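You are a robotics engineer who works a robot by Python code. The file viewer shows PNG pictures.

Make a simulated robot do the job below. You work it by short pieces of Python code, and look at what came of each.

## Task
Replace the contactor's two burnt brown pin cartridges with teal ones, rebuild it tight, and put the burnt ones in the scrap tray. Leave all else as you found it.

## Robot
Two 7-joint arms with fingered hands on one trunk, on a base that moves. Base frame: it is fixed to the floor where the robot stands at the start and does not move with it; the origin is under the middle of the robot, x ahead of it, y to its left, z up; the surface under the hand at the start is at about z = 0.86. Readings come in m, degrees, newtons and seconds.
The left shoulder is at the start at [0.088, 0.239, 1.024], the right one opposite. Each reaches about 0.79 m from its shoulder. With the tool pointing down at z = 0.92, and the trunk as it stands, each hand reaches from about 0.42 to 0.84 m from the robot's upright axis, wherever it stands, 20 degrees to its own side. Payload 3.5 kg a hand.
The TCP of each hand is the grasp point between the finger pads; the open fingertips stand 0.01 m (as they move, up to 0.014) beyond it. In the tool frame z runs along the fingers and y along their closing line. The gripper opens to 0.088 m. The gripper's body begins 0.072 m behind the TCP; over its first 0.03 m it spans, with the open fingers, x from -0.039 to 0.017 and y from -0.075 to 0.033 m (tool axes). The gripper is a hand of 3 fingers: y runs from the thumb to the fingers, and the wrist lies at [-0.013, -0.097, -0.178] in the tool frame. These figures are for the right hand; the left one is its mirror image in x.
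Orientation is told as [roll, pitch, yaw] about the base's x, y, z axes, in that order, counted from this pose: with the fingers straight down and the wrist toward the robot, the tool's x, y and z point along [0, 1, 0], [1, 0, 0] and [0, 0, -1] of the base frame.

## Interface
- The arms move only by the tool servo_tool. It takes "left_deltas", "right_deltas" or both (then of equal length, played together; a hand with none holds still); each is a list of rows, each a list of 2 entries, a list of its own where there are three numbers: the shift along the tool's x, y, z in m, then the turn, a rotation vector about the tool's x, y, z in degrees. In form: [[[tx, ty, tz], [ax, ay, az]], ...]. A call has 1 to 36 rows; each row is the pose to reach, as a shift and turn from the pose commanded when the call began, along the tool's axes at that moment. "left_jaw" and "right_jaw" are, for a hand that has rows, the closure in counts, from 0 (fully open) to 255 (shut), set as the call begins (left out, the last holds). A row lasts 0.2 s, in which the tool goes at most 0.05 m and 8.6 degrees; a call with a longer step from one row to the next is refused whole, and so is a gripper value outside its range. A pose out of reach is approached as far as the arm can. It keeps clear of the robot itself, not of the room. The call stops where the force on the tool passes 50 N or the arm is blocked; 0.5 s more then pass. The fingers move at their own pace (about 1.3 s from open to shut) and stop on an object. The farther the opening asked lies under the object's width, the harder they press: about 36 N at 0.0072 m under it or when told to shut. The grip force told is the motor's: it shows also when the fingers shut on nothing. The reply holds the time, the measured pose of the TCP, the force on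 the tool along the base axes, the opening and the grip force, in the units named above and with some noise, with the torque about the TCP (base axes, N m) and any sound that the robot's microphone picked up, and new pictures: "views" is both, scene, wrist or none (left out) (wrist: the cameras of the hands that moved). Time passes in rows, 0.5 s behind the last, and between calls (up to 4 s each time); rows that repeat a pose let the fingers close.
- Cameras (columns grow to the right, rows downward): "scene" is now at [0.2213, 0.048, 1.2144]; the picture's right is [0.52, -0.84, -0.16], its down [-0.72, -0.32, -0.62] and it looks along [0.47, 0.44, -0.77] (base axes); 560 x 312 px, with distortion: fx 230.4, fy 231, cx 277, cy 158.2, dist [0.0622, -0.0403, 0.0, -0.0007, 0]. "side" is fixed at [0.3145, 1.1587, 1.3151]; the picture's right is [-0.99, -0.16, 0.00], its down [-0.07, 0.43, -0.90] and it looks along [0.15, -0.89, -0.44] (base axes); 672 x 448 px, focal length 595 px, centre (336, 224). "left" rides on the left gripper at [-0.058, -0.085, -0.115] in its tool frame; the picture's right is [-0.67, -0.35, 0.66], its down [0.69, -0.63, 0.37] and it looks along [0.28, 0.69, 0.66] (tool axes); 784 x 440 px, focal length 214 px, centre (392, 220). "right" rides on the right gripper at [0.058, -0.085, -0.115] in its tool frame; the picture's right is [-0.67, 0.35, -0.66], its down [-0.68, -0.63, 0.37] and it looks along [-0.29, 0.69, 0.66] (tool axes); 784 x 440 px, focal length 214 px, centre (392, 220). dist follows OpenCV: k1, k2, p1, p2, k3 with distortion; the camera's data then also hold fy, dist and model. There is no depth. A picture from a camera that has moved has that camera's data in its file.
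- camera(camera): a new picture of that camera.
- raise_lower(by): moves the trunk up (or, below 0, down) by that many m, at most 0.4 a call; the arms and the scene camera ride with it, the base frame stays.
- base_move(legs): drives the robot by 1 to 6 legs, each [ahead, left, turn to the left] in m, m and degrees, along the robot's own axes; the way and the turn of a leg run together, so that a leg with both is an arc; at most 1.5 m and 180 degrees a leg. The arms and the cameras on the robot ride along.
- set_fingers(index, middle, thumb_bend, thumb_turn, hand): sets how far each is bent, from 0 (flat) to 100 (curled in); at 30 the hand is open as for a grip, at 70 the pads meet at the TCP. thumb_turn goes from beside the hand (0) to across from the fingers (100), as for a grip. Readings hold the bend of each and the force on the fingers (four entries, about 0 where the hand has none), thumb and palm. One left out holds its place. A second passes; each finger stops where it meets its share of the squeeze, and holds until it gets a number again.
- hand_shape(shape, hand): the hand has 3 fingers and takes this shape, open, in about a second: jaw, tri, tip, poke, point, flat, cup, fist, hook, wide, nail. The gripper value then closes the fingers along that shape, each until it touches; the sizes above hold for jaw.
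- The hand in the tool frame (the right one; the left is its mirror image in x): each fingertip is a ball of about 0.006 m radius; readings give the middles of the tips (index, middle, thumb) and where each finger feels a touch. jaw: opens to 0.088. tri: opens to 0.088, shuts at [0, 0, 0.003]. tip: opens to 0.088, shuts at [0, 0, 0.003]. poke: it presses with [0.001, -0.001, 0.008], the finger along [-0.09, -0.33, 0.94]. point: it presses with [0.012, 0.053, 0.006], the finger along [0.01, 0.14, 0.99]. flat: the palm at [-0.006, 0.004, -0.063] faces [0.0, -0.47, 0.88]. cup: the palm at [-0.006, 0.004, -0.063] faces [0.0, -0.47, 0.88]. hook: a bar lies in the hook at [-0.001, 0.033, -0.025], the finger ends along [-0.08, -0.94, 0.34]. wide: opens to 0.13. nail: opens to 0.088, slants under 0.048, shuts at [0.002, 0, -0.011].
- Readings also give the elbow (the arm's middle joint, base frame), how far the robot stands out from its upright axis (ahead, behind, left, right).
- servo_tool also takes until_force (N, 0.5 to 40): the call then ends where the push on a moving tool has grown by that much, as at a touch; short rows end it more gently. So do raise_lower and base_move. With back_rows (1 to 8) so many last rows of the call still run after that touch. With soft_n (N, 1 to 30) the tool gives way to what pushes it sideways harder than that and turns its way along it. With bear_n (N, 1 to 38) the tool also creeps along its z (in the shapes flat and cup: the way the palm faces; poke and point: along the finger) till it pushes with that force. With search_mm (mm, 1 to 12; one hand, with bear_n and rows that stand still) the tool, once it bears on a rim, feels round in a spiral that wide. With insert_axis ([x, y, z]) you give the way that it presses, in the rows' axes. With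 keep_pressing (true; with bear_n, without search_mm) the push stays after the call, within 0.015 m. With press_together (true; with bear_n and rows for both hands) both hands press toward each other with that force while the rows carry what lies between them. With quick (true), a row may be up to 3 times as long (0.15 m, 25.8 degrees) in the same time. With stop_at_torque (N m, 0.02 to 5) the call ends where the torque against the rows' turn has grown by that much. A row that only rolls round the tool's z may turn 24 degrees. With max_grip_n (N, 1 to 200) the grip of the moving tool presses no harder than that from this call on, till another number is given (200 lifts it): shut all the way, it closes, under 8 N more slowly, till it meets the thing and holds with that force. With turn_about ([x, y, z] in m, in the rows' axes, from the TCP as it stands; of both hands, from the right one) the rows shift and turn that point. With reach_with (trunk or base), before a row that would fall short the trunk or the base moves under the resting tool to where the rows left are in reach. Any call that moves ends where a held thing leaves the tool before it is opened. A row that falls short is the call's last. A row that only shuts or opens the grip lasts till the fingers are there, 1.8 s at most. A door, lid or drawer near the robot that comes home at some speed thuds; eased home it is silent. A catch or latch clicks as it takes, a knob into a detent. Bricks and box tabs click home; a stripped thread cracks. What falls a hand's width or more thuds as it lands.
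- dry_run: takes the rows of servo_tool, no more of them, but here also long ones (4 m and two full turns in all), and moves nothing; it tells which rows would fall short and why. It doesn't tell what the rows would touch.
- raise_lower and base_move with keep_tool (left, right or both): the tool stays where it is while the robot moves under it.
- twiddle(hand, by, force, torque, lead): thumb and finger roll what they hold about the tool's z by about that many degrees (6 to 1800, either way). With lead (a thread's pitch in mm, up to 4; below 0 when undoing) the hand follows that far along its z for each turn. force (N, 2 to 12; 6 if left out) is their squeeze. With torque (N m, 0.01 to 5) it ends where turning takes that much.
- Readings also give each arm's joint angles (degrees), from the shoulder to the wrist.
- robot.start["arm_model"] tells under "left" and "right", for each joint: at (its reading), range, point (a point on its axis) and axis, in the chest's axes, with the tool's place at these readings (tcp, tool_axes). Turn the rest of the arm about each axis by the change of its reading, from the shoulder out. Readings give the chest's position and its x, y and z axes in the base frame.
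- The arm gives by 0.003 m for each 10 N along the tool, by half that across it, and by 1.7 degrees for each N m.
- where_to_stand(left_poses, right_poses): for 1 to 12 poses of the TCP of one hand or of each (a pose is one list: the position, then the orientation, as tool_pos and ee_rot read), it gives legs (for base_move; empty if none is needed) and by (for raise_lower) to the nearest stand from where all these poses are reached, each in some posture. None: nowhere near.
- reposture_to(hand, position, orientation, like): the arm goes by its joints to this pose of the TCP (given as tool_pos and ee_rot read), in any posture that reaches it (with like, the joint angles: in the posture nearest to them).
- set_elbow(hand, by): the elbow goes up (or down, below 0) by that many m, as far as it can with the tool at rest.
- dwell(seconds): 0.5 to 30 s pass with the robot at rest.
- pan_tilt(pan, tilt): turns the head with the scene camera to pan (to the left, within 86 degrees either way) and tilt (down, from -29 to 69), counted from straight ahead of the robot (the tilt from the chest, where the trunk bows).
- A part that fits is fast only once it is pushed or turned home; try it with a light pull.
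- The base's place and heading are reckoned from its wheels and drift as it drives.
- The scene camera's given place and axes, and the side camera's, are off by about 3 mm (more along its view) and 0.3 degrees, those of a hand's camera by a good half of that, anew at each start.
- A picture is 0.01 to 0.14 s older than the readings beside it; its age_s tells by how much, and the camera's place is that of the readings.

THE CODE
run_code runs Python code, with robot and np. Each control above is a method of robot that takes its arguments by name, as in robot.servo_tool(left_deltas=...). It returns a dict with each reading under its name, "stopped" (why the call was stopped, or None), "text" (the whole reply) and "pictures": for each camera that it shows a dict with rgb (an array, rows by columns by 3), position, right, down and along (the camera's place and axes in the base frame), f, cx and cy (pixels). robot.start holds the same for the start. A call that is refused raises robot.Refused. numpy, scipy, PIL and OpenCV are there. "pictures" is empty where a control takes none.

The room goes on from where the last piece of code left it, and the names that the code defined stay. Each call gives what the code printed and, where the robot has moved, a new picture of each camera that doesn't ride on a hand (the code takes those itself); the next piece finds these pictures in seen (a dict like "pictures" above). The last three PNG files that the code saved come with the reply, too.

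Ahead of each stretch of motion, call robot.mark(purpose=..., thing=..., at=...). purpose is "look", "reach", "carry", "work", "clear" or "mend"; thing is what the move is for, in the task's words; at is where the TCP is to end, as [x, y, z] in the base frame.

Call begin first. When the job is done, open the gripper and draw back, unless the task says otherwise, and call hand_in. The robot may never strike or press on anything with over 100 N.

Request:
begin()

```text
The code runs in /workdir/runs/start0.
t: 0.0
left_tool_pos: [0.308, 0.4113, 1.1196]
left_ee_rot: [0.1, 0.0, 0.0]
left_ft_force: [1.0, 0.8, -0.6]
left_wrist_torque: [-0.01, 0.01, -0.01]
left_gripper_width: 0.0876
left_grip_force: 0.1
left_shape: jaw
left_bend: [30.0, 30.0, 30.0, 97.0]
left_finger forces: [0.1, 0.1, 0.1, 0.0, 0.0, 0.0]
left_fingertips: [[-0.0042, 0.0491, 0.0022], [0.0086, 0.0502, 0.0028], [-0.0005, -0.0494, 0.0016]]
left_joint angles: [-40.7, 89.7, 115.4, 117.7, 158.3, -130.5, 76.2]
left_elbow: [0.0516, 0.5329, 1.0846]
right_tool_pos: [0.5561, -0.3409, 1.0545]
right_ee_rot: [0.0, 0.0, 0.0]
right_ft_force: [-0.4, -0.3, 0.1]
right_wrist_torque: [0.04, -0.02, 0.03]
right_gripper_width: 0.0875
right_grip_force: 0.1
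right_shape: jaw
right_bend: [30.0, 30.0, 30.0, 97.0]
right_finger forces: [0.0, 0.1, 0.0, 0.0, 0.0, 0.1]
right_fingertips: [[0.0041, 0.0489, 0.0019], [-0.0091, 0.0502, 0.0024], [0.0004, -0.0501, 0.0008]]
right_joint angles: [84.1, 87.8, -28.4, 102.6, 119.1, -111.3, 72.1]
right_elbow: [0.2603, -0.4982, 1.083]
trunk travel left (down, up): [-0.114, 0.34]
robot x, y, heading: [0.0007, 0.0002, -0.1]
stands out: [0.622, 0.239, 0.604, 0.567]
chest position: [0.063, -0.0, 1.026]
chest axes: [[0.9533, -0.0001, -0.3022], [0.0, 1.0, -0.0003], [0.3022, 0.0002, 0.9533]]
head pan, tilt: [33.0, 36.1]
at 0 s; pictures: scene, side
```

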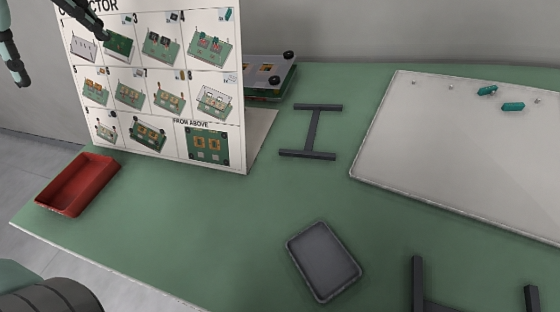

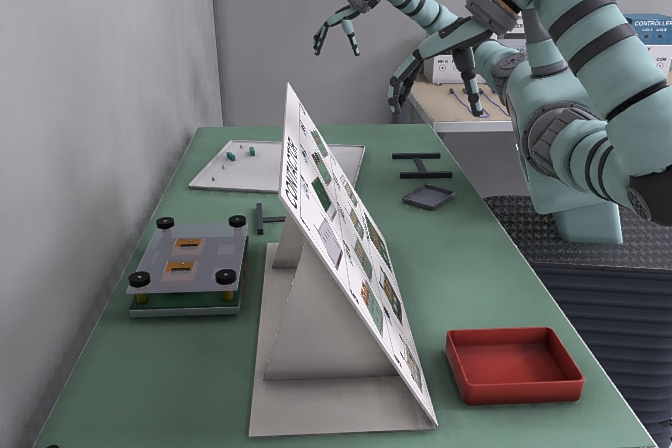

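```python
import numpy as np, cv2, os, json
from PIL import Image
s=robot.start
for k,v in s.items():
    if k not in('pictures','text'): print(k,v)
for k,p in s['pictures'].items():
    print(k,{a:(b if a!='rgb' else b.shape) for a,b in p.items()})
print(os.getcwd(), os.listdir('.'))
def save(p,name,scale=2,crop=None):
    im=p['rgb'] if isinstance(p,dict) else p
    if crop: im=im[crop[1]:crop[3],crop[0]:crop[2]]
    im=cv2.resize(im,None,fx=scale,fy=scale,interpolation=cv2.INTER_CUBIC)
    Image.fromarray(im).save(name)
save(s['pictures']['scene'],'a.png',3)
r=robot.camera(camera='left'); print(r.keys()); save(r['pictures']['left'],'l.png',2)
r=robot.camera(camera='right'); save(r['pictures']['right'],'r.png',2)
```

```text
stopped None
t 0.0
left_tool_pos [0.308, 0.4113, 1.1196]
left_ee_rot [0.1, 0.0, 0.0]
left_ft_force [1.0, 0.8, -0.6]
left_wrist_torque [-0.01, 0.01, -0.01]
left_gripper_width 0.0876
left_grip_force 0.1
left_shape jaw
left_bend [30.0, 30.0, 30.0, 97.0]
left_finger forces [0.1, 0.1, 0.1, 0.0, 0.0, 0.0]
left_fingertips [[-0.0042, 0.0491, 0.0022], [0.0086, 0.0502, 0.0028], [-0.0005, -0.0494, 0.0016]]
left_joint angles [-40.7, 89.7, 115.4, 117.7, 158.3, -130.5, 76.2]
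left_elbow [0.0516, 0.5329, 1.0846]
right_tool_pos [0.5561, -0.3409, 1.0545]
right_ee_rot [0.0, 0.0, 0.0]
right_ft_force [-0.4, -0.3, 0.1]
right_wrist_torque [0.04, -0.02, 0.03]
right_gripper_width 0.0875
right_grip_force 0.1
right_shape jaw
right_bend [30.0, 30.0, 30.0, 97.0]
right_finger forces [0.0, 0.1, 0.0, 0.0, 0.0, 0.1]
right_fingertips [[0.0041, 0.0489, 0.0019], [-0.0091, 0.0502, 0.0024], [0.0004, -0.0501, 0.0008]]
right_joint angles [84.1, 87.8, -28.4, 102.6, 119.1, -111.3, 72.1]
right_elbow [0.2603, -0.4982, 1.083]
trunk travel left (down, up) [-0.114, 0.34]
robot x, y, heading [0.0007, 0.0002, -0.1]
stands out [0.622, 0.239, 0.604, 0.567]
chest position [0.063, -0.0, 1.026]
chest axes [[0.9533, -0.0001, -0.3022], [0.0, 1.0, -0.0003], [0.3022, 0.0002, 0.9533]]
head pan, tilt [33.0, 36.1]
arm_model {'left': {'at': [-40.68, 89.66, 115.44, 117.71, 158.29, -130.55, 76.18], 'range': [[-66.0, 170.0], [-23.0, 147.0], [-147.0, 147.0], [2.0, 144.0], [-164.0, 164.0], [-164.0, 164.0], [-172.0, 172.0]], 'point': [[0.0366, 0.1727, 0.0005], [0.0236, 0.2387, 0.0051], [0.0058, 0.3271, 0.0108], [-0.0289, 0.5329, 0.0522], [-0.0036, 0.5148, 0.143], [0.0542, 0.4235, 0.3046], [0.0991, 0.4235, 0.2729]], 'axis': [[0.001, -0.9553, -0.2958], [0.7602, 0.1928, -0.6204], [0.1965, -0.9784, -0.0633], [0.9525, 0.2059, -0.2244], [-0.2973, 0.4693, -0.8315], [-0.8939, -0.2059, -0.3981], [-0.8166, -0.0002, 0.5772]], 'slides': [False, False, False, False, False, False, False], 'tcp': [0.2007, 0.4109, 0.1648], 'tool_axes': [[0.0005, 1.0, 0.001], [0.9524, -0.0008, 0.3047], [0.3047, 0.0008, -0.9524]]}, 'right': {'at': [84.08, 87.85, -28.39, 102.6, 119.12, -111.32, 72.06], 'range': [[-66.0, 170.0], [-23.0, 147.0], [-147.0, 147.0], [2.0, 144.0], [-164.0, 164.0], [-164.0, 164.0], [-172.0, 172.0]], 'point':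 [[0.0366, -0.1733, 0.0004], [0.0564, -0.2354, 0.0175], [0.0861, -0.3177, 0.0399], [0.1708, -0.4985, 0.1135], [0.2246, -0.4682, 0.1869], [0.3121, -0.3546, 0.3181], [0.357, -0.3546, 0.2864]], 'axis': [[-0.0008, -0.9554, 0.2953], [-0.1002, -0.2937, -0.9506], [0.3287, -0.9116, 0.247], [-0.7785, -0.1135, 0.6173], [0.4501, 0.5845, 0.6751], [0.8841, -0.2676, 0.3832], [0.8162, 0.0003, -0.5777]], 'slides': [False, False, False, False, False, False, False], 'tcp': [0.4585, -0.3418, 0.1782], 'tool_axes': [[0.0004, 1.0, 0.0011], [0.9526, -0.0008, 0.3042], [0.3042, 0.0009, -0.9526]]}}
scene {'position': array([0.2213, 0.048 , 1.2144]), 'right': array([ 0.519 , -0.8388, -0.1643]), 'down': array([-0.7152, -0.3209, -0.6208]), 'along': array([ 0.468 ,  0.4397, -0.7665]), 'f': 230.4, 'cx': 277.0, 'cy': 158.2, 'fy': 231.0, 'dist': array([ 0.0622, -0.0403,  0.    , -0.0007,  0.    ]), 'model': 'radial', 'age_s': 0.026, 'rgb': (312, 560, 3)}
right {'position': array([ 0.4725, -0.2822,  1.1716]), 'right': array([ 0.3502, -0.6705,  0.6541]), 'down': array([-0.6305, -0.6851, -0.3648]), 'along': array([ 0.6927, -0.2846, -0.6627]), 'f': 214.4, 'cx': 392.0, 'cy': 220.0, 'age_s': 0.022, 'rgb': (440, 784, 3)}
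left {'position': array([0.2233, 0.3539, 1.2357]), 'right': array([-0.3507, -0.6697, -0.6546]), 'down': array([-0.6296,  0.6861, -0.3646]), 'along': array([ 0.6933,  0.2842, -0.6622]), 'f': 214.4, 'cx': 392.0, 'cy': 220.0, 'age_s': 0.039, 'rgb': (440, 784, 3)}
side {'position': array([0.3145, 1.1587, 1.3151]), 'right': array([-0.9867, -0.1625,  0.    ]), 'down': array([-0.071 ,  0.4313, -0.8994]), 'along': array([ 0.1462, -0.8875, -0.4371]), 'f': 594.6, 'cx': 336.0, 'cy': 224.0, 'age_s': 0.063, 'rgb': (448, 672, 3)}
/workdir/runs/start0 ['now.json', '.link', '.new', '.mark', '.shown', 'printed.txt', 'pics']
dict_keys(['stopped', 'text', 'taken', 'pictures'])
at 0 s; pictures: a.png, l.png, r.png
```

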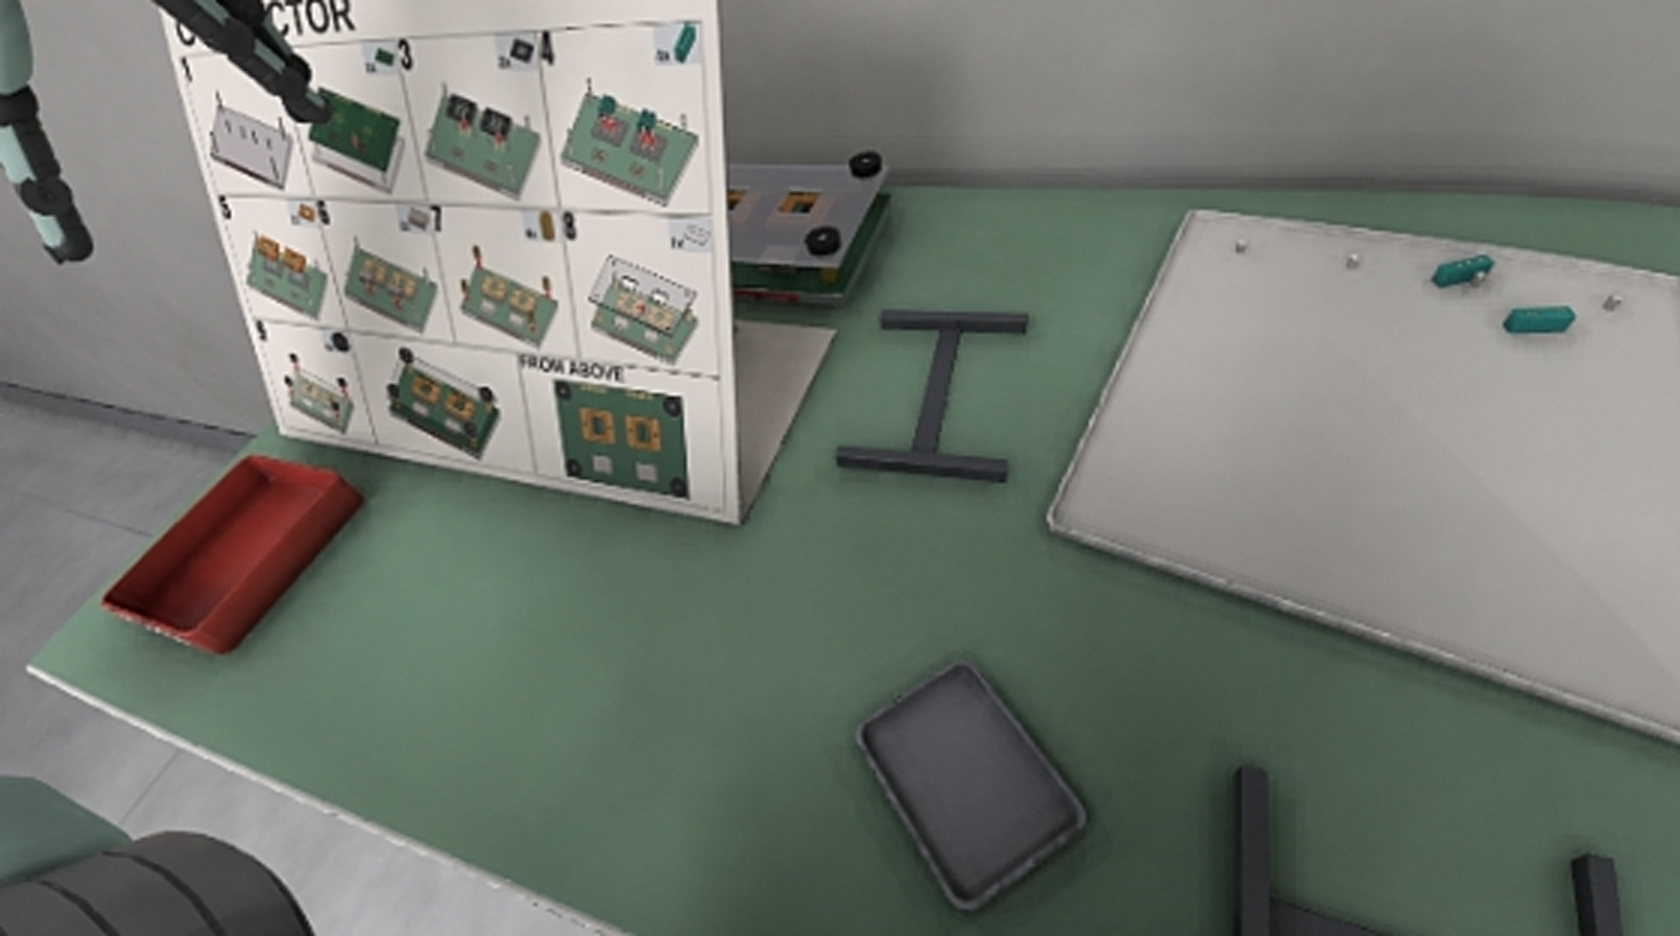

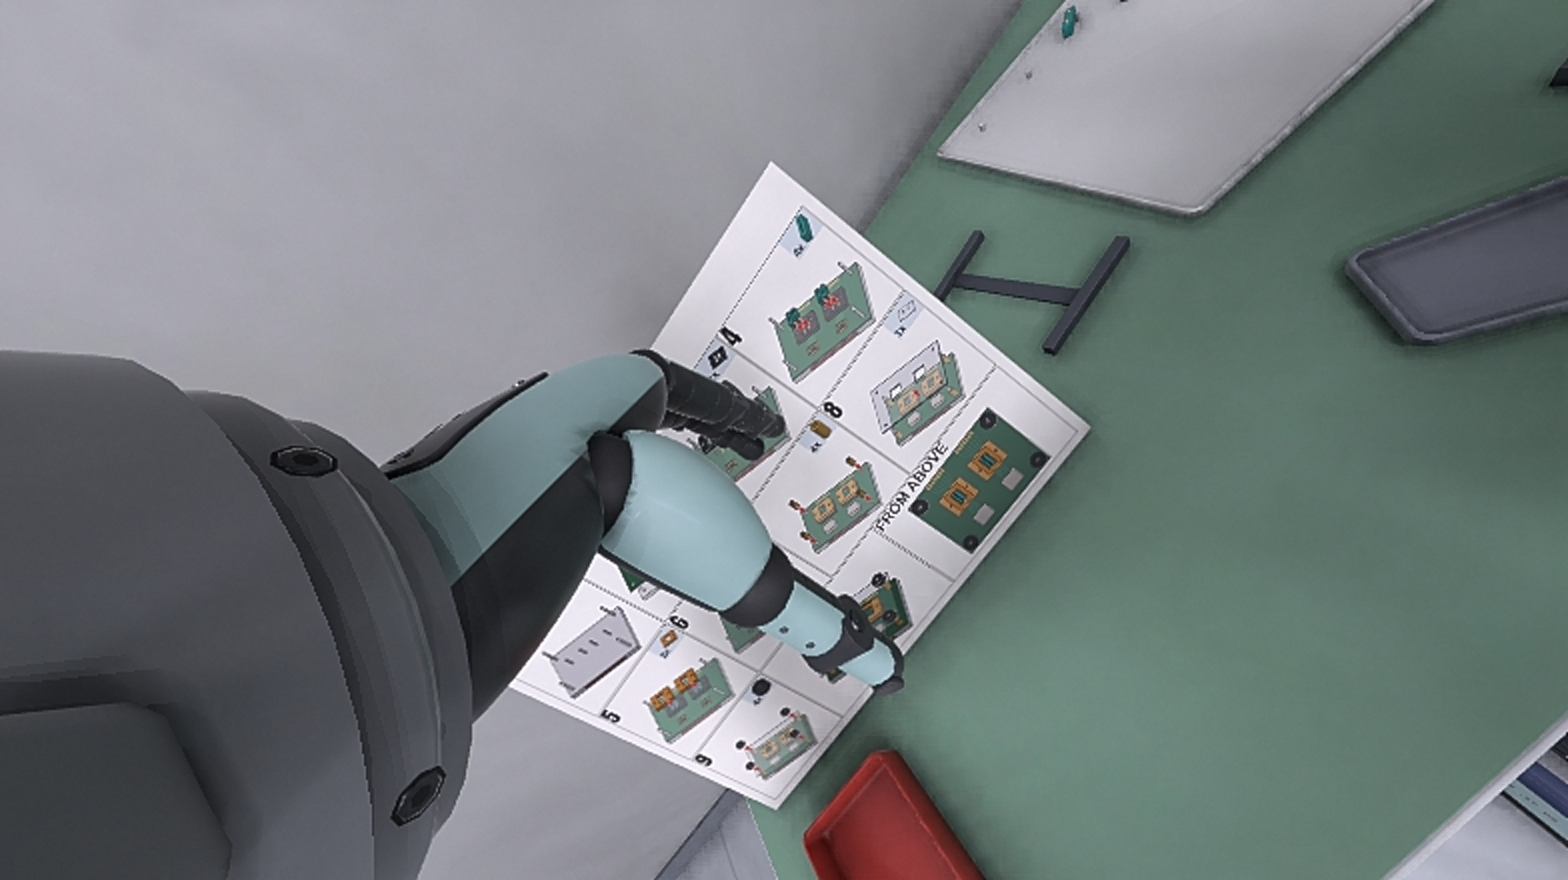

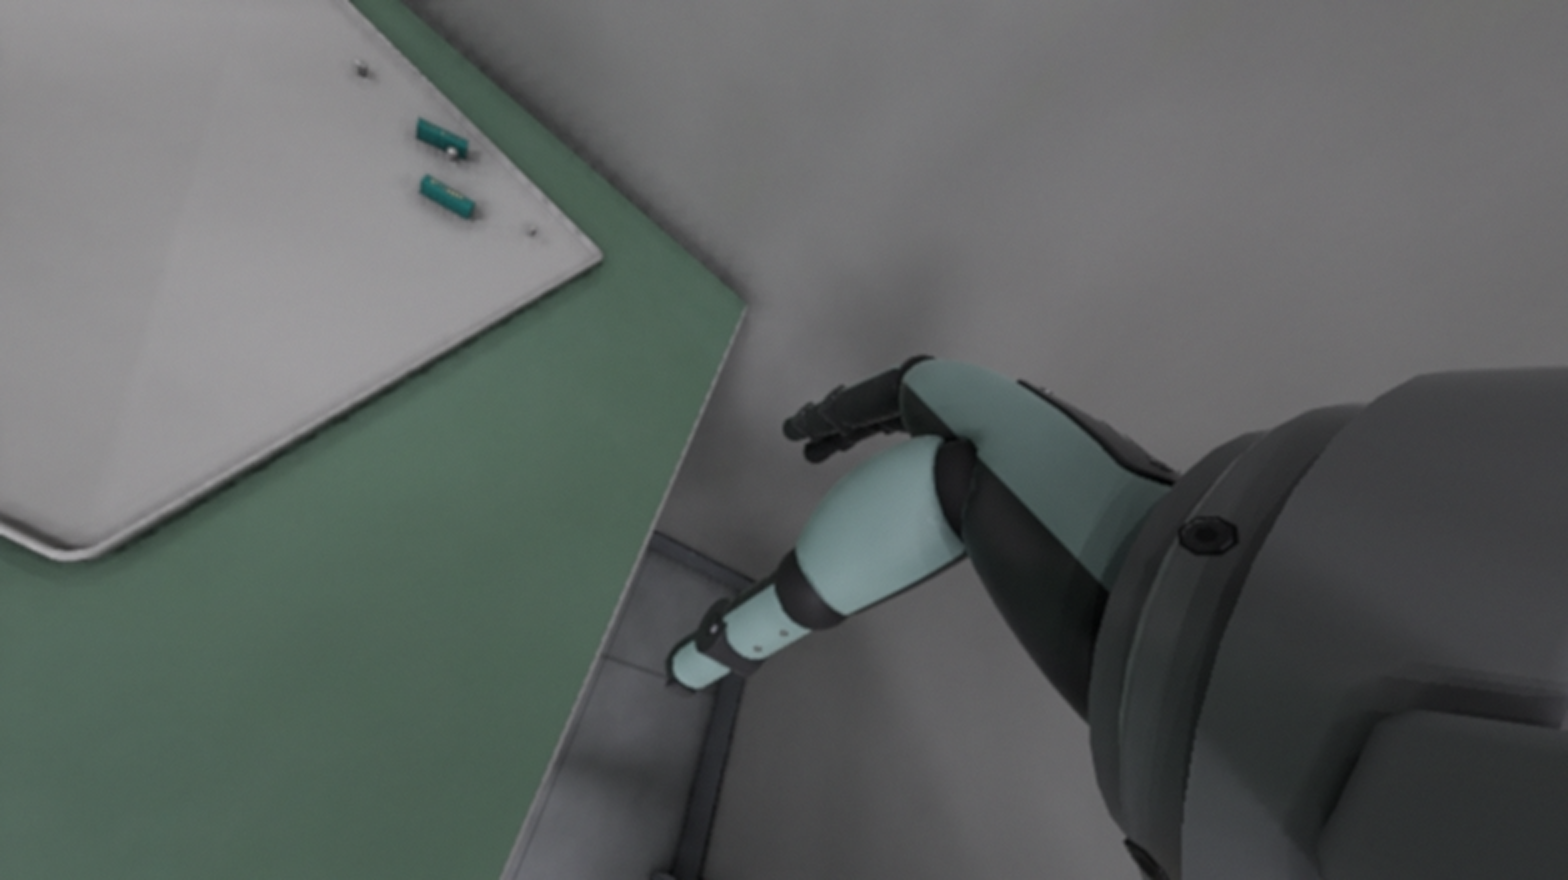

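```python
def cam(name,n=1):
    ps=[robot.camera(camera=name)['pictures'][name] for i in range(n)]
    p=dict(ps[-1]); p['rgb']=np.mean([q['rgb'].astype(np.float32) for q in ps],0).round().astype(np.uint8); return p
def ray(p,u,v):
    x=(u-p['cx'])/p['f']; y=(v-p['cy'])/p.get('fy',p['f'])
    if 'dist' in p:
        K=np.array([[p['f'],0,p['cx']],[0,p['fy'],p['cy']],[0,0,1]])
        x,y=cv2.undistortPoints(np.array([[[u,v]]],float),K,np.array(p['dist'],float))[0,0]
    d=p['right']*x+p['down']*y+p['along']; return d/np.linalg.norm(d)
def onz(p,u,v,z):
    d=ray(p,u,v); return p['position']+d*(z-p['position'][2])/d[2]
def proj(p,P):
    P=np.asarray(P,float); d=P-p['position']
    z=d@p['along']; x=d@p['right']/z; y=d@p['down']/z
    if 'dist' in p:
        k1,k2,p1,p2,k3=p['dist']; r2=x*x+y*y; g=1+k1*r2+k2*r2*r2+k3*r2**3
        x,y=x*g+2*p1*x*y+p2*(r2+2*x*x), y*g+p1*(r2+2*y*y)+2*p2*x*y
    return np.stack([p['cx']+p['f']*x,p['cy']+p.get('fy',p['f'])*y],-1)
def tri(*obs):
    A=np.zeros((3,3));b=np.zeros(3)
    for p,u,v in obs:
        d=ray(p,u,v);M=np.eye(3)-np.outer(d,d);A+=M;b+=M@p['position']
    P=np.linalg.solve(A,b)
    return P,[ (proj(p,P)-[u,v]).round(1) for p,u,v in obs]
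L0=cam('left',8);S0=cam('scene',8);D0=cam('side',8);R0=cam('right',8)
save(D0,'a.png',7,(110,190,290,335))
im=L0['rgb']
src=np.float32([[385,81],[545,215],[388,404],[255,343]])
# rectified by the 3 visible corners + guess
save(cv2.rotate(cv2.warpAffine(cv2.resize(im,None,fx=4,fy=4,interpolation=cv2.INTER_CUBIC),cv2.getRotationMatrix2D((1600,1000),-50,1),(3136,1760)),cv2.ROTATE_180)[::-1,::-1].copy(),'l.png',1.2,(900,350,2400,1700))
save(S0,'r.png',7,(50,0,260,180))
```

```text
at 0 s; pictures: a.png, l.png, r.png
```

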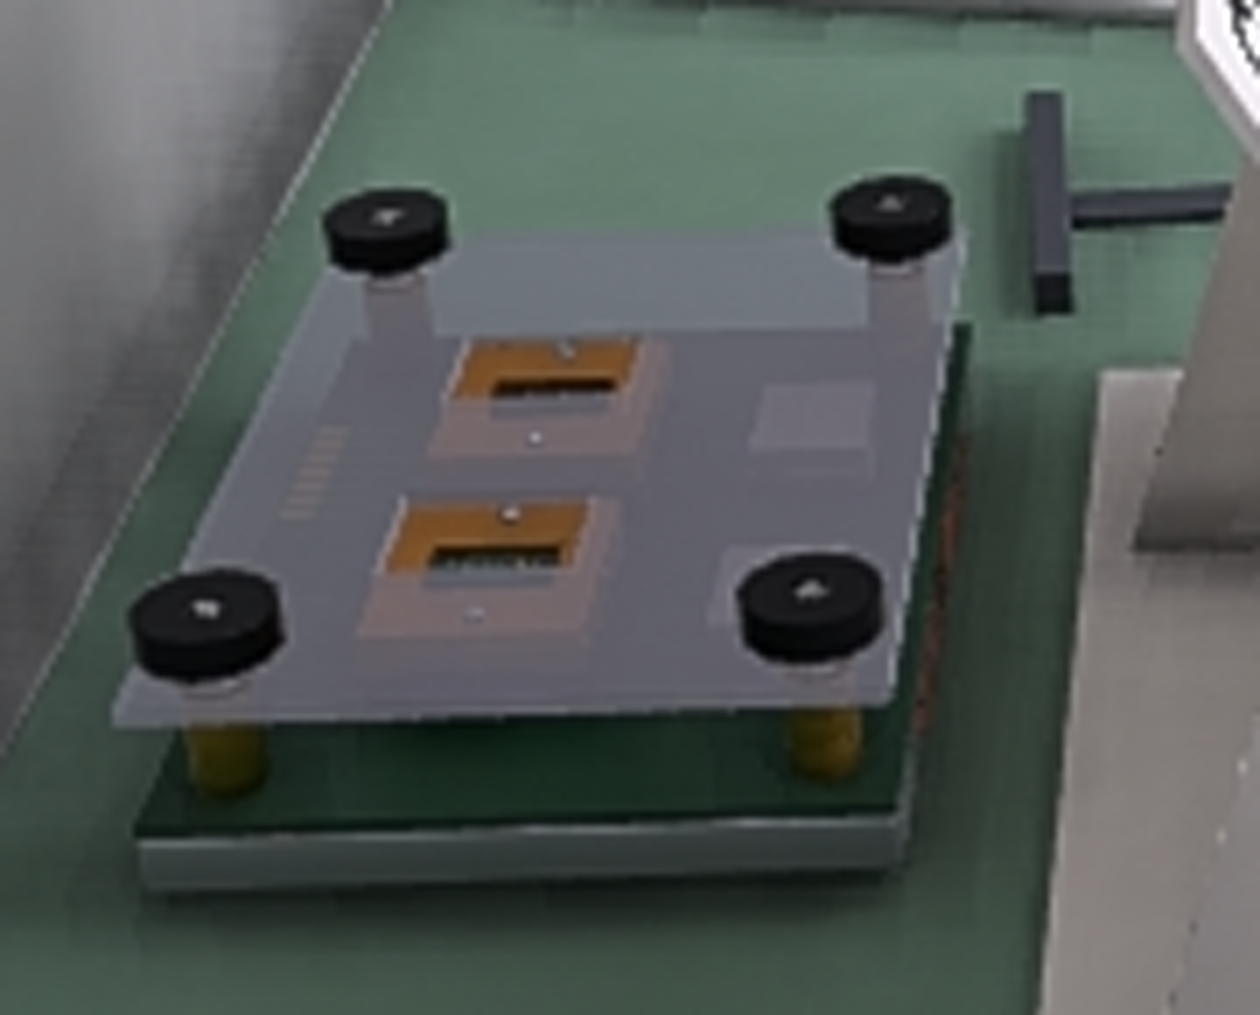

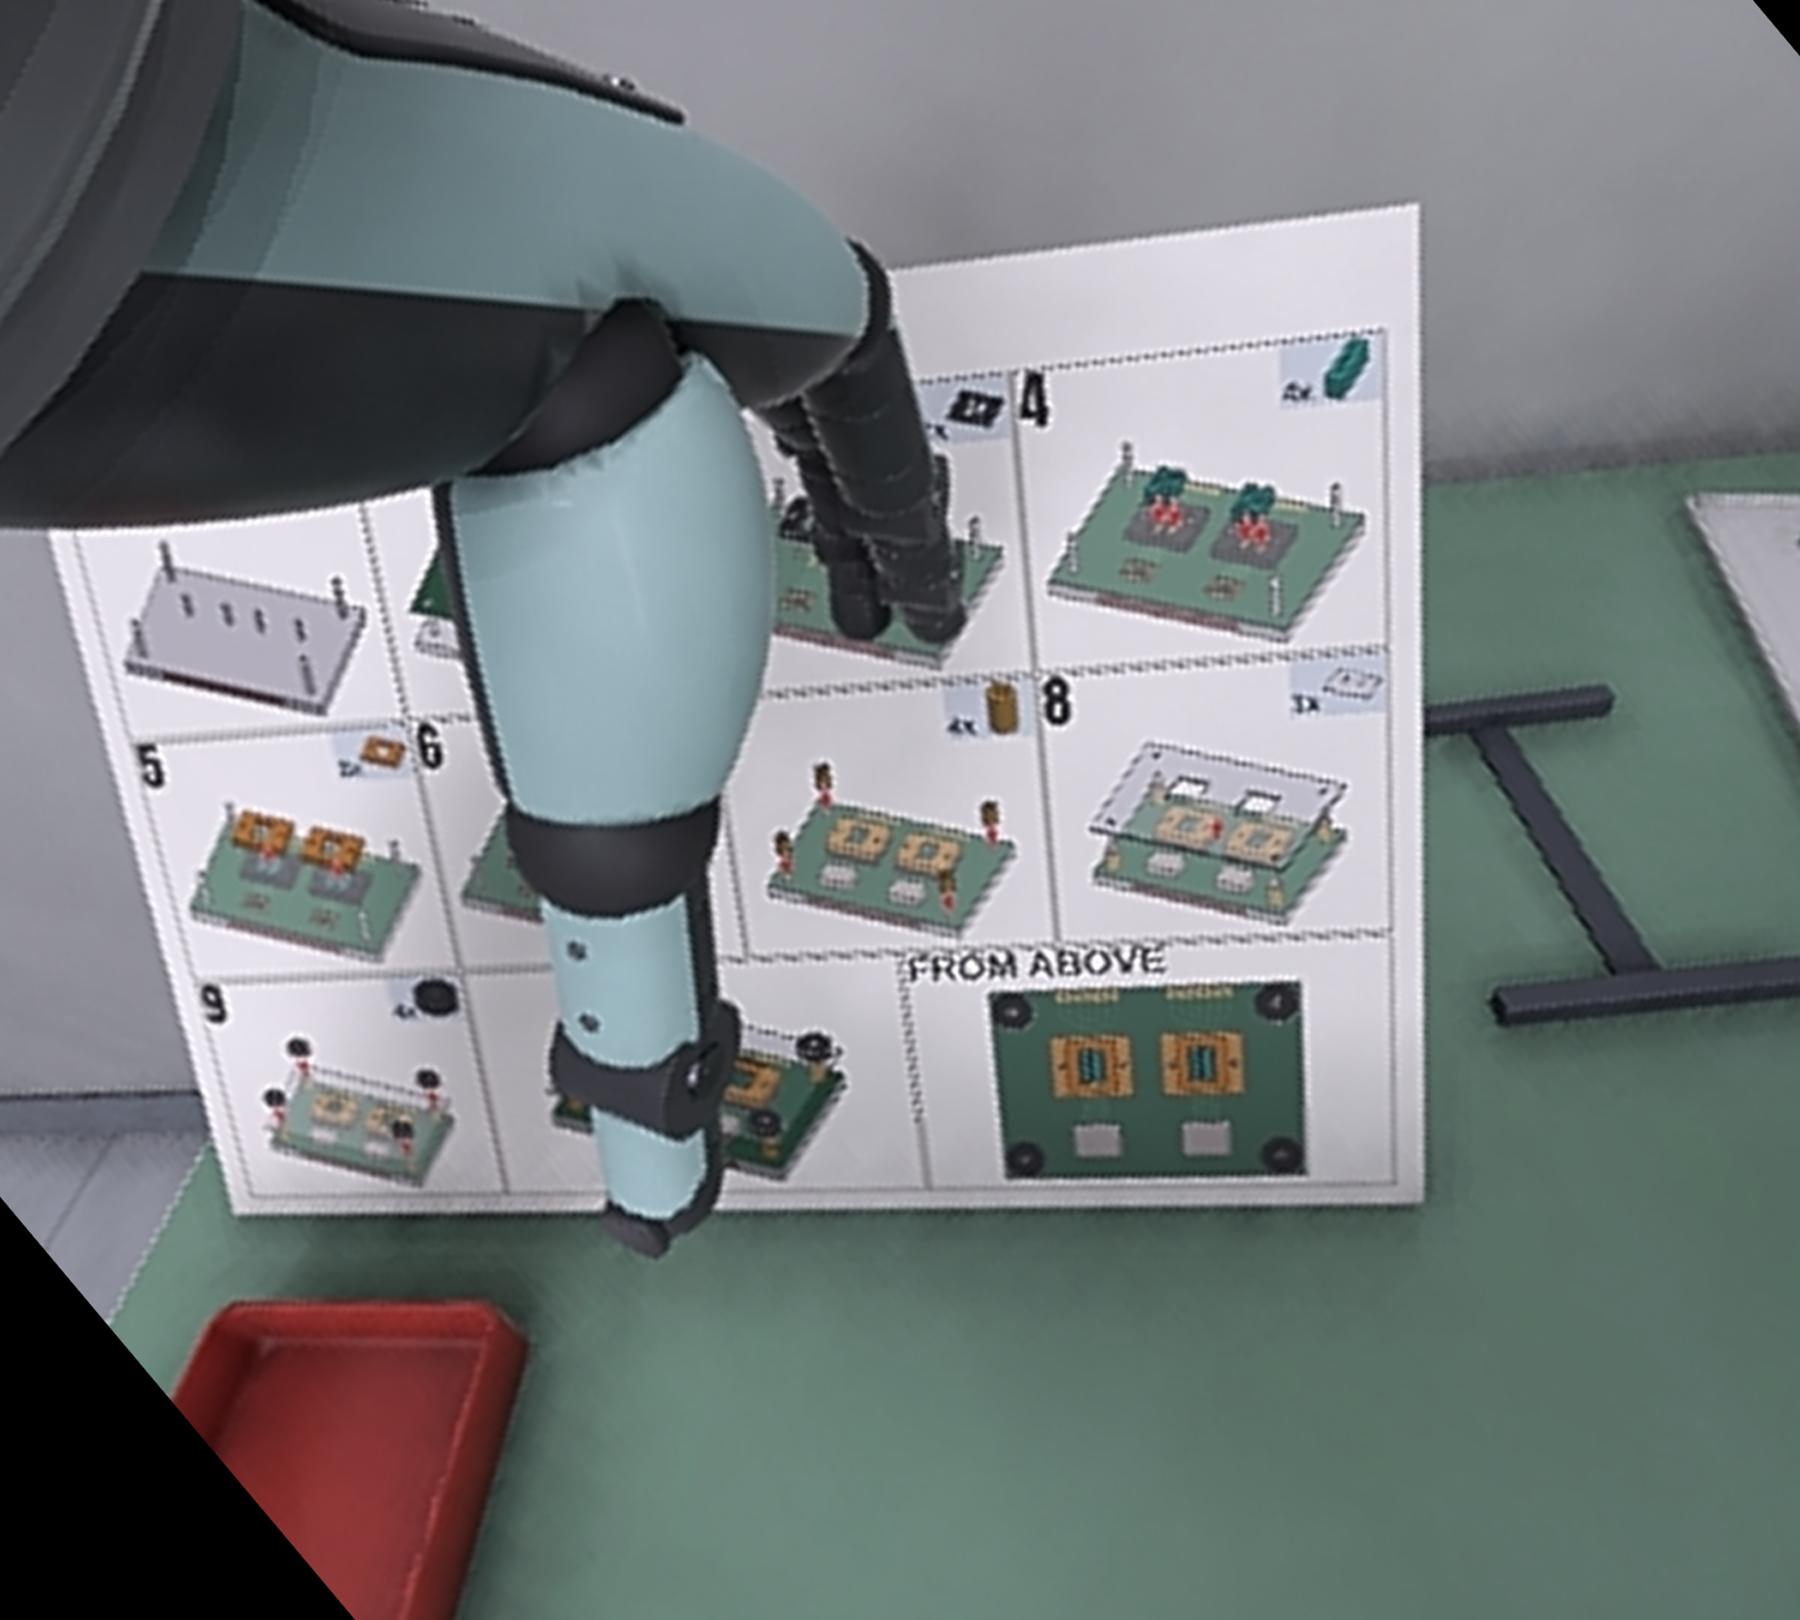

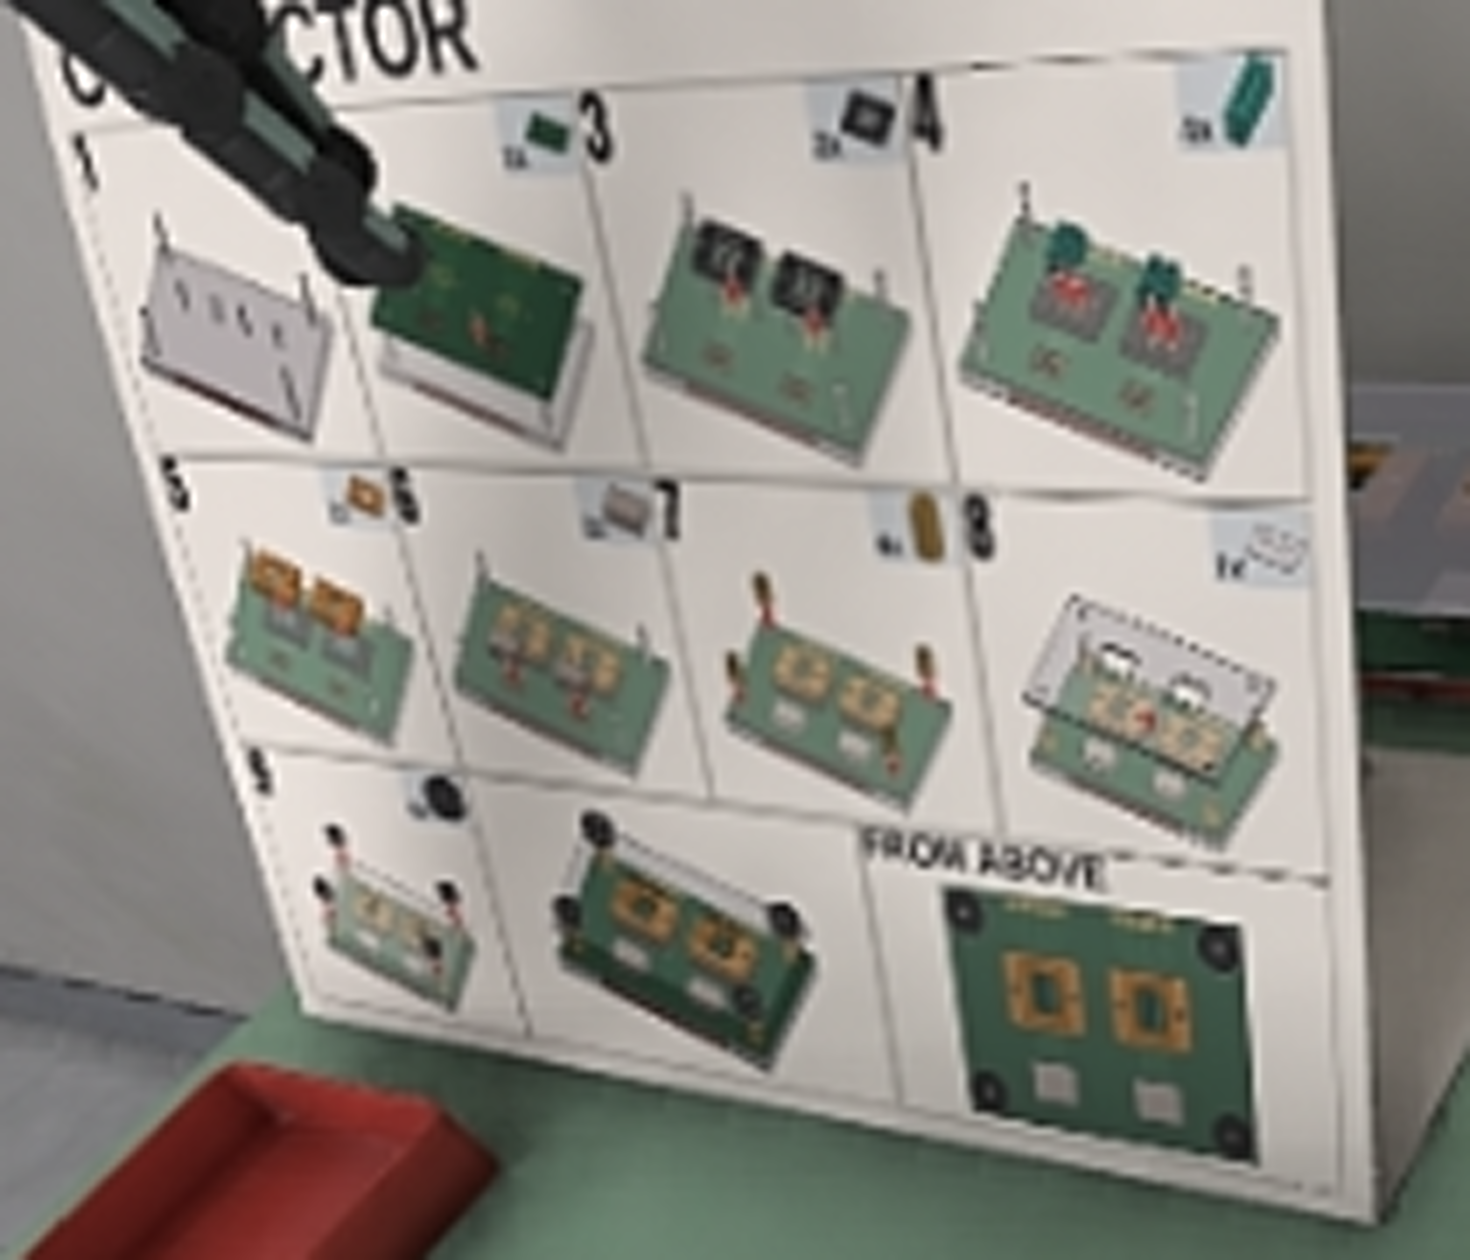

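```python
np.set_printoptions(precision=4,suppress=True,linewidth=150)
# nuts
nD={'farwall':(110+388/7,190+215/7),'farrobot':(110+891/7,190+203/7),'nearwall':(110+207/7,190+607/7),'nearrobot':(110+812/7,190+588/7)}
c=lambda u,v:(u-0.5,v-0.5)
print(tri((D0,*nD['farwall']),(S0,866/3,158/3)))
print(tri((D0,*nD['farrobot']),(S0,822/3,236/3)))
for k,v in nD.items(): print(k,onz(D0,*v,0.91))
print('board top corner R',tri((D0,288,83),(L0,385.5,81)))
print('board bottom R',tri((S0,741/3,523/3),(L0,545.5,215)))
print('board bottom L',tri((S0,280/3,435/3),(L0,388,404),(D0,436,428)))
for n,uv in {'bTL':(279,195)}.items():
    print(n,onz(D0,*uv,1.11))
z=0.86
for n,uv in {'stand far R':(835,330),'H1a':(882,320),'H1b':(1027,323),'H1c':(838,457),'H1d':(1006,470),'matTL':(1190,212),'matBL':(1050,522),'grey':(970,780),'red':(235,555),'tableFL':(28,668),'teal1':(1462,272),'teal2':(1540,320),'peg1':(1241,247),'peg2':(1353,261),'peg3':(1478,280),'peg4':(1612,302),'table back':(1000,186)}.items():
    print(n,onz(S0,uv[0]/3,uv[1]/3,z))
for n,uv in {'standNL':(249,436),'standFL':(267,243),'tableBR':(197,127),'tableFR':(430,124),'base1':(130,317),'base2':(239,313)}.items():
    print(n,onz(D0,*uv,z))
def ortho(p,x0,x1,y0,y1,z,res):
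    xs=np.arange(x1,x0,-res); ys=np.arange(y1,y0,-res)
    X,Y=np.meshgrid(xs,ys,indexing='ij')
    uv=proj(p,np.stack([X,Y,np.full_like(X,z)],-1)).astype(np.float32)
    return cv2.remap(p['rgb'],uv[...,0],uv[...,1],cv2.INTER_CUBIC)
save(np.vstack([ortho(D0,0.1,0.9,-0.6,0.8,0.86,0.001),ortho(S0,0.1,0.9,-0.6,0.8,0.86,0.001)]),'a.png',1)
save(D0,'l.png',5,(170,110,480,250))
```

```text
(array([0.714 , 0.3758, 0.915 ]), [array([-0.5, -0.7]), array([-0.1,  0.5])])
(array([0.6045, 0.3523, 0.9144]), [array([-0.1, -0.1]), array([-0. ,  0.1])])
farwall [0.7173 0.3682 0.91  ]
farrobot [0.6074 0.3437 0.91  ]
nearwall [0.6796 0.5351 0.91  ]
nearrobot [0.5695 0.5099 0.91  ]
board top corner R (array([0.5244, 0.3161, 1.1238]), [array([-0.4, -1.3]), array([1. , 1.3])])
board bottom R (array([0.3769, 0.2833, 0.8615]), [array([-0.3,  0.6]), array([-0.6, -0.6])])
board bottom L (array([0.2849, 0.695 , 0.8635]), [array([ 0.7, -1.1]), array([ 0.5, -0.2]), array([2.9, 0.9])])
bTL [0.4419 0.693  1.11  ]
stand far R [0.5655 0.3265 0.86  ]
H1a [0.5894 0.2966 0.86  ]
H1b [0.6236 0.1908 0.86  ]
H1c [0.4528 0.2549 0.86  ]
H1d [0.4875 0.1495 0.86  ]
matTL [0.7932 0.1229 0.86  ]
matBL [0.4614 0.1112 0.86  ]
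grey [0.3074 0.0921 0.86  ]
red [0.1963 0.6103 0.86  ]
tableFL [0.067  0.6701 0.86  ]
teal1 [ 0.7686 -0.057   0.86  ]
teal2 [ 0.732  -0.1011  0.86  ]
peg1 [0.757  0.0772 0.86  ]
peg2 [0.7611 0.0057 0.86  ]
peg3 [ 0.7626 -0.0664  0.86  ]
peg4 [ 0.7658 -0.1386  0.86  ]
table back [0.7927 0.2854 0.86  ]
standNL [0.4738 0.7323 0.86  ]
standFL [0.567  0.3235 0.86  ]
tableBR [ 0.9233 -0.283   0.86  ]
tableFR [ 0.3179 -0.4107  0.86  ]
base1 [0.6902 0.5571 0.86  ]
base2 [0.5505 0.5247 0.86  ]
at 0 s; pictures: a.png, l.png
```

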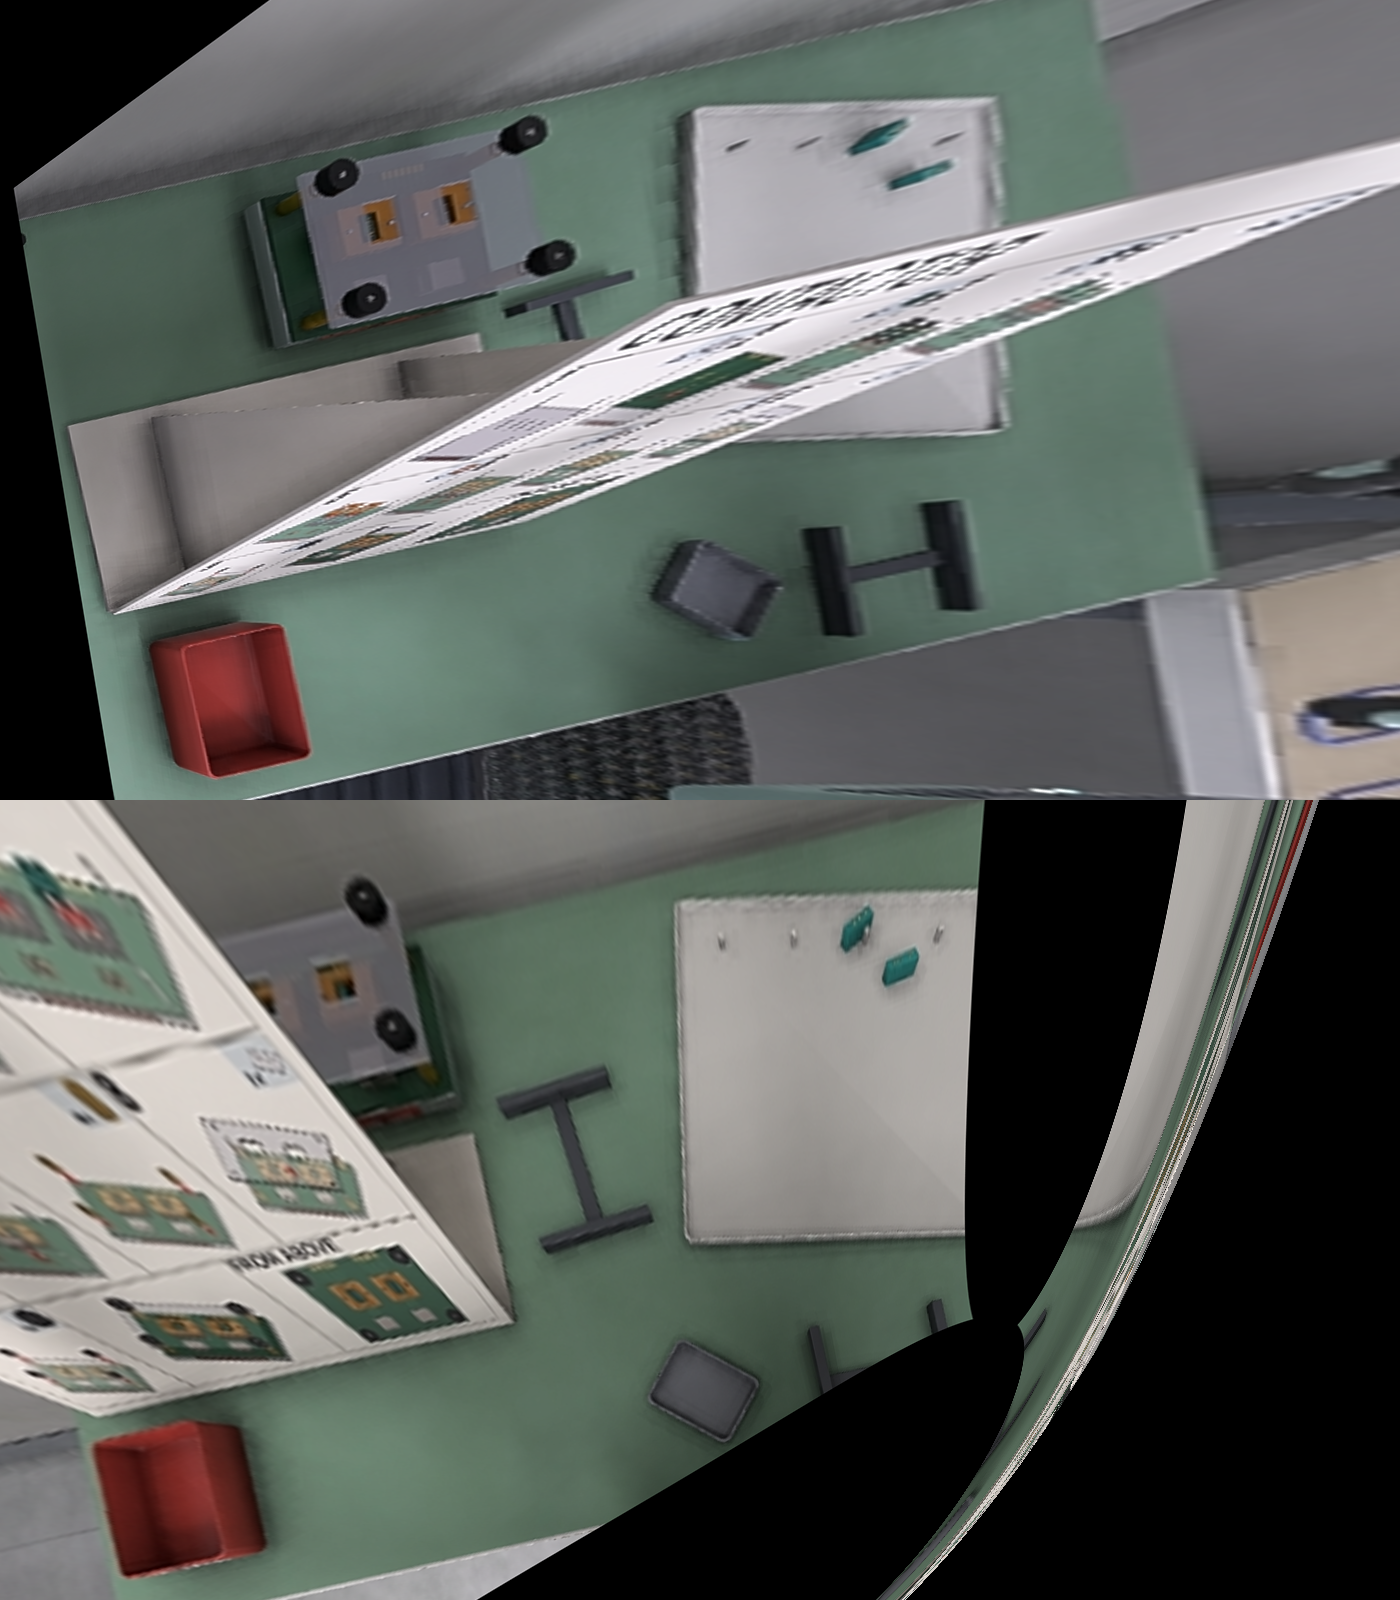

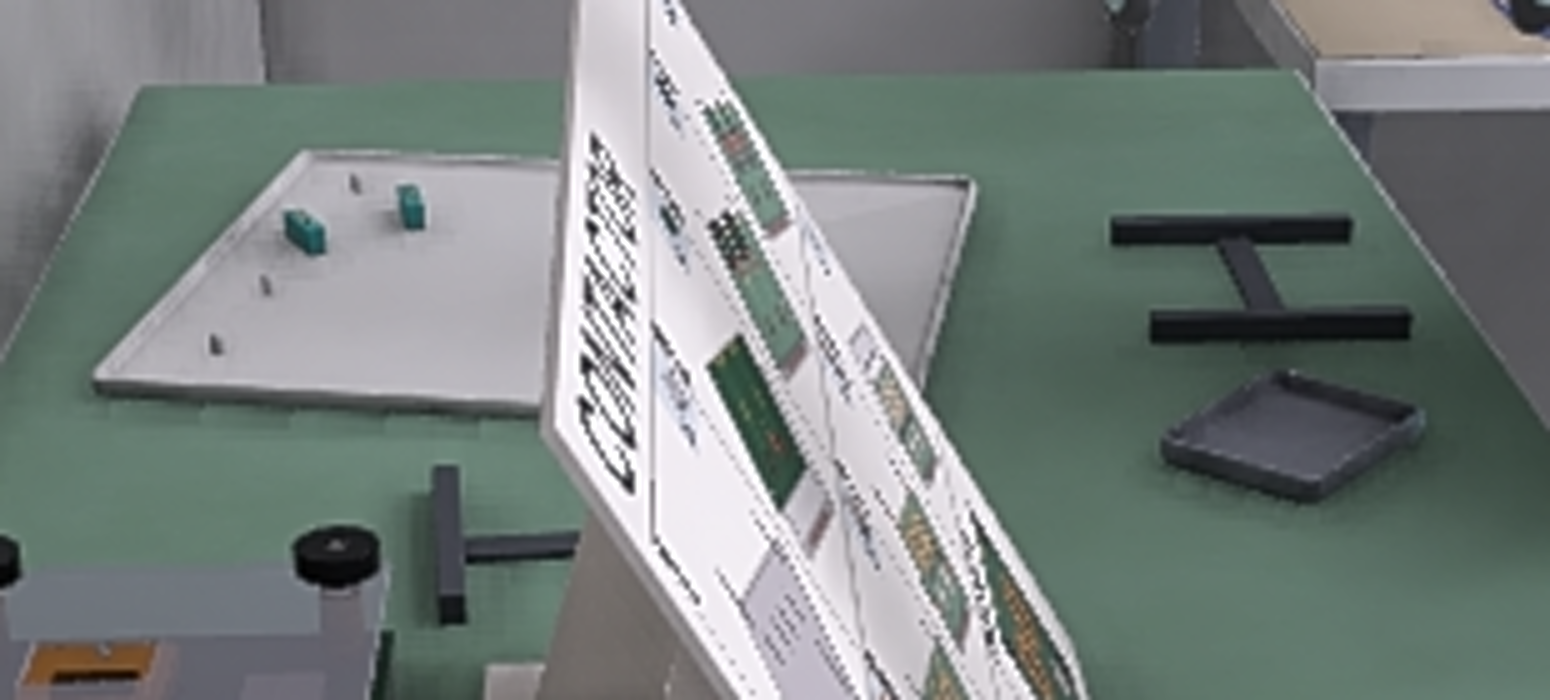

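```python
save(D0,'a.png',2.5)
save(S0,'l.png',10,(20,140,140,230))
from scipy.spatial.transform import Rotation as Rot
R0m=np.array([[0,1,0],[1,0,0],[0,0,-1]],float).T
def Rm(rpy): return Rot.from_euler('xyz',rpy,degrees=True).as_matrix()@R0m
nuts=[[0.714,0.376],[0.6045,0.352],[0.676,0.543],[0.567,0.518]]
for yaw in (12,45,60,75,90,102):
    try:
        r=robot.where_to_stand(right_poses=[[*n,0.91,0,0,yaw] for n in nuts])
    except Exception as e:
        try: r=robot.where_to_stand(right_poses=[[[*n,0.91],[0,0,yaw]] for n in nuts])
        except Exception as e2: print(e,e2); continue
    print(yaw,r['text'])
```

```text
12 legs: [[-0.075, 0.3, 0.0], [0.0, 0.0, 60.0]]
by: 0.0
45 legs: [[0.075, 0.375, 0.0], [0.0, 0.0, 15.0]]
by: 0.1
60 legs: [[0.0, 0.3, 0.0], [0.0, 0.0, 60.0]]
by: 0.1
75 legs: [[0.0, 0.3, 0.0], [0.0, 0.0, 60.0]]
by: 0.1
90 legs: [[0.0, 0.375, 0.0], [0.0, 0.0, 60.0]]
by: 0.1
102 legs: [[0.0, 0.375, 0.0], [0.0, 0.0, 60.0]]
by: 0.1
at 0 s; pictures: scene, side, a.png, l.png
```

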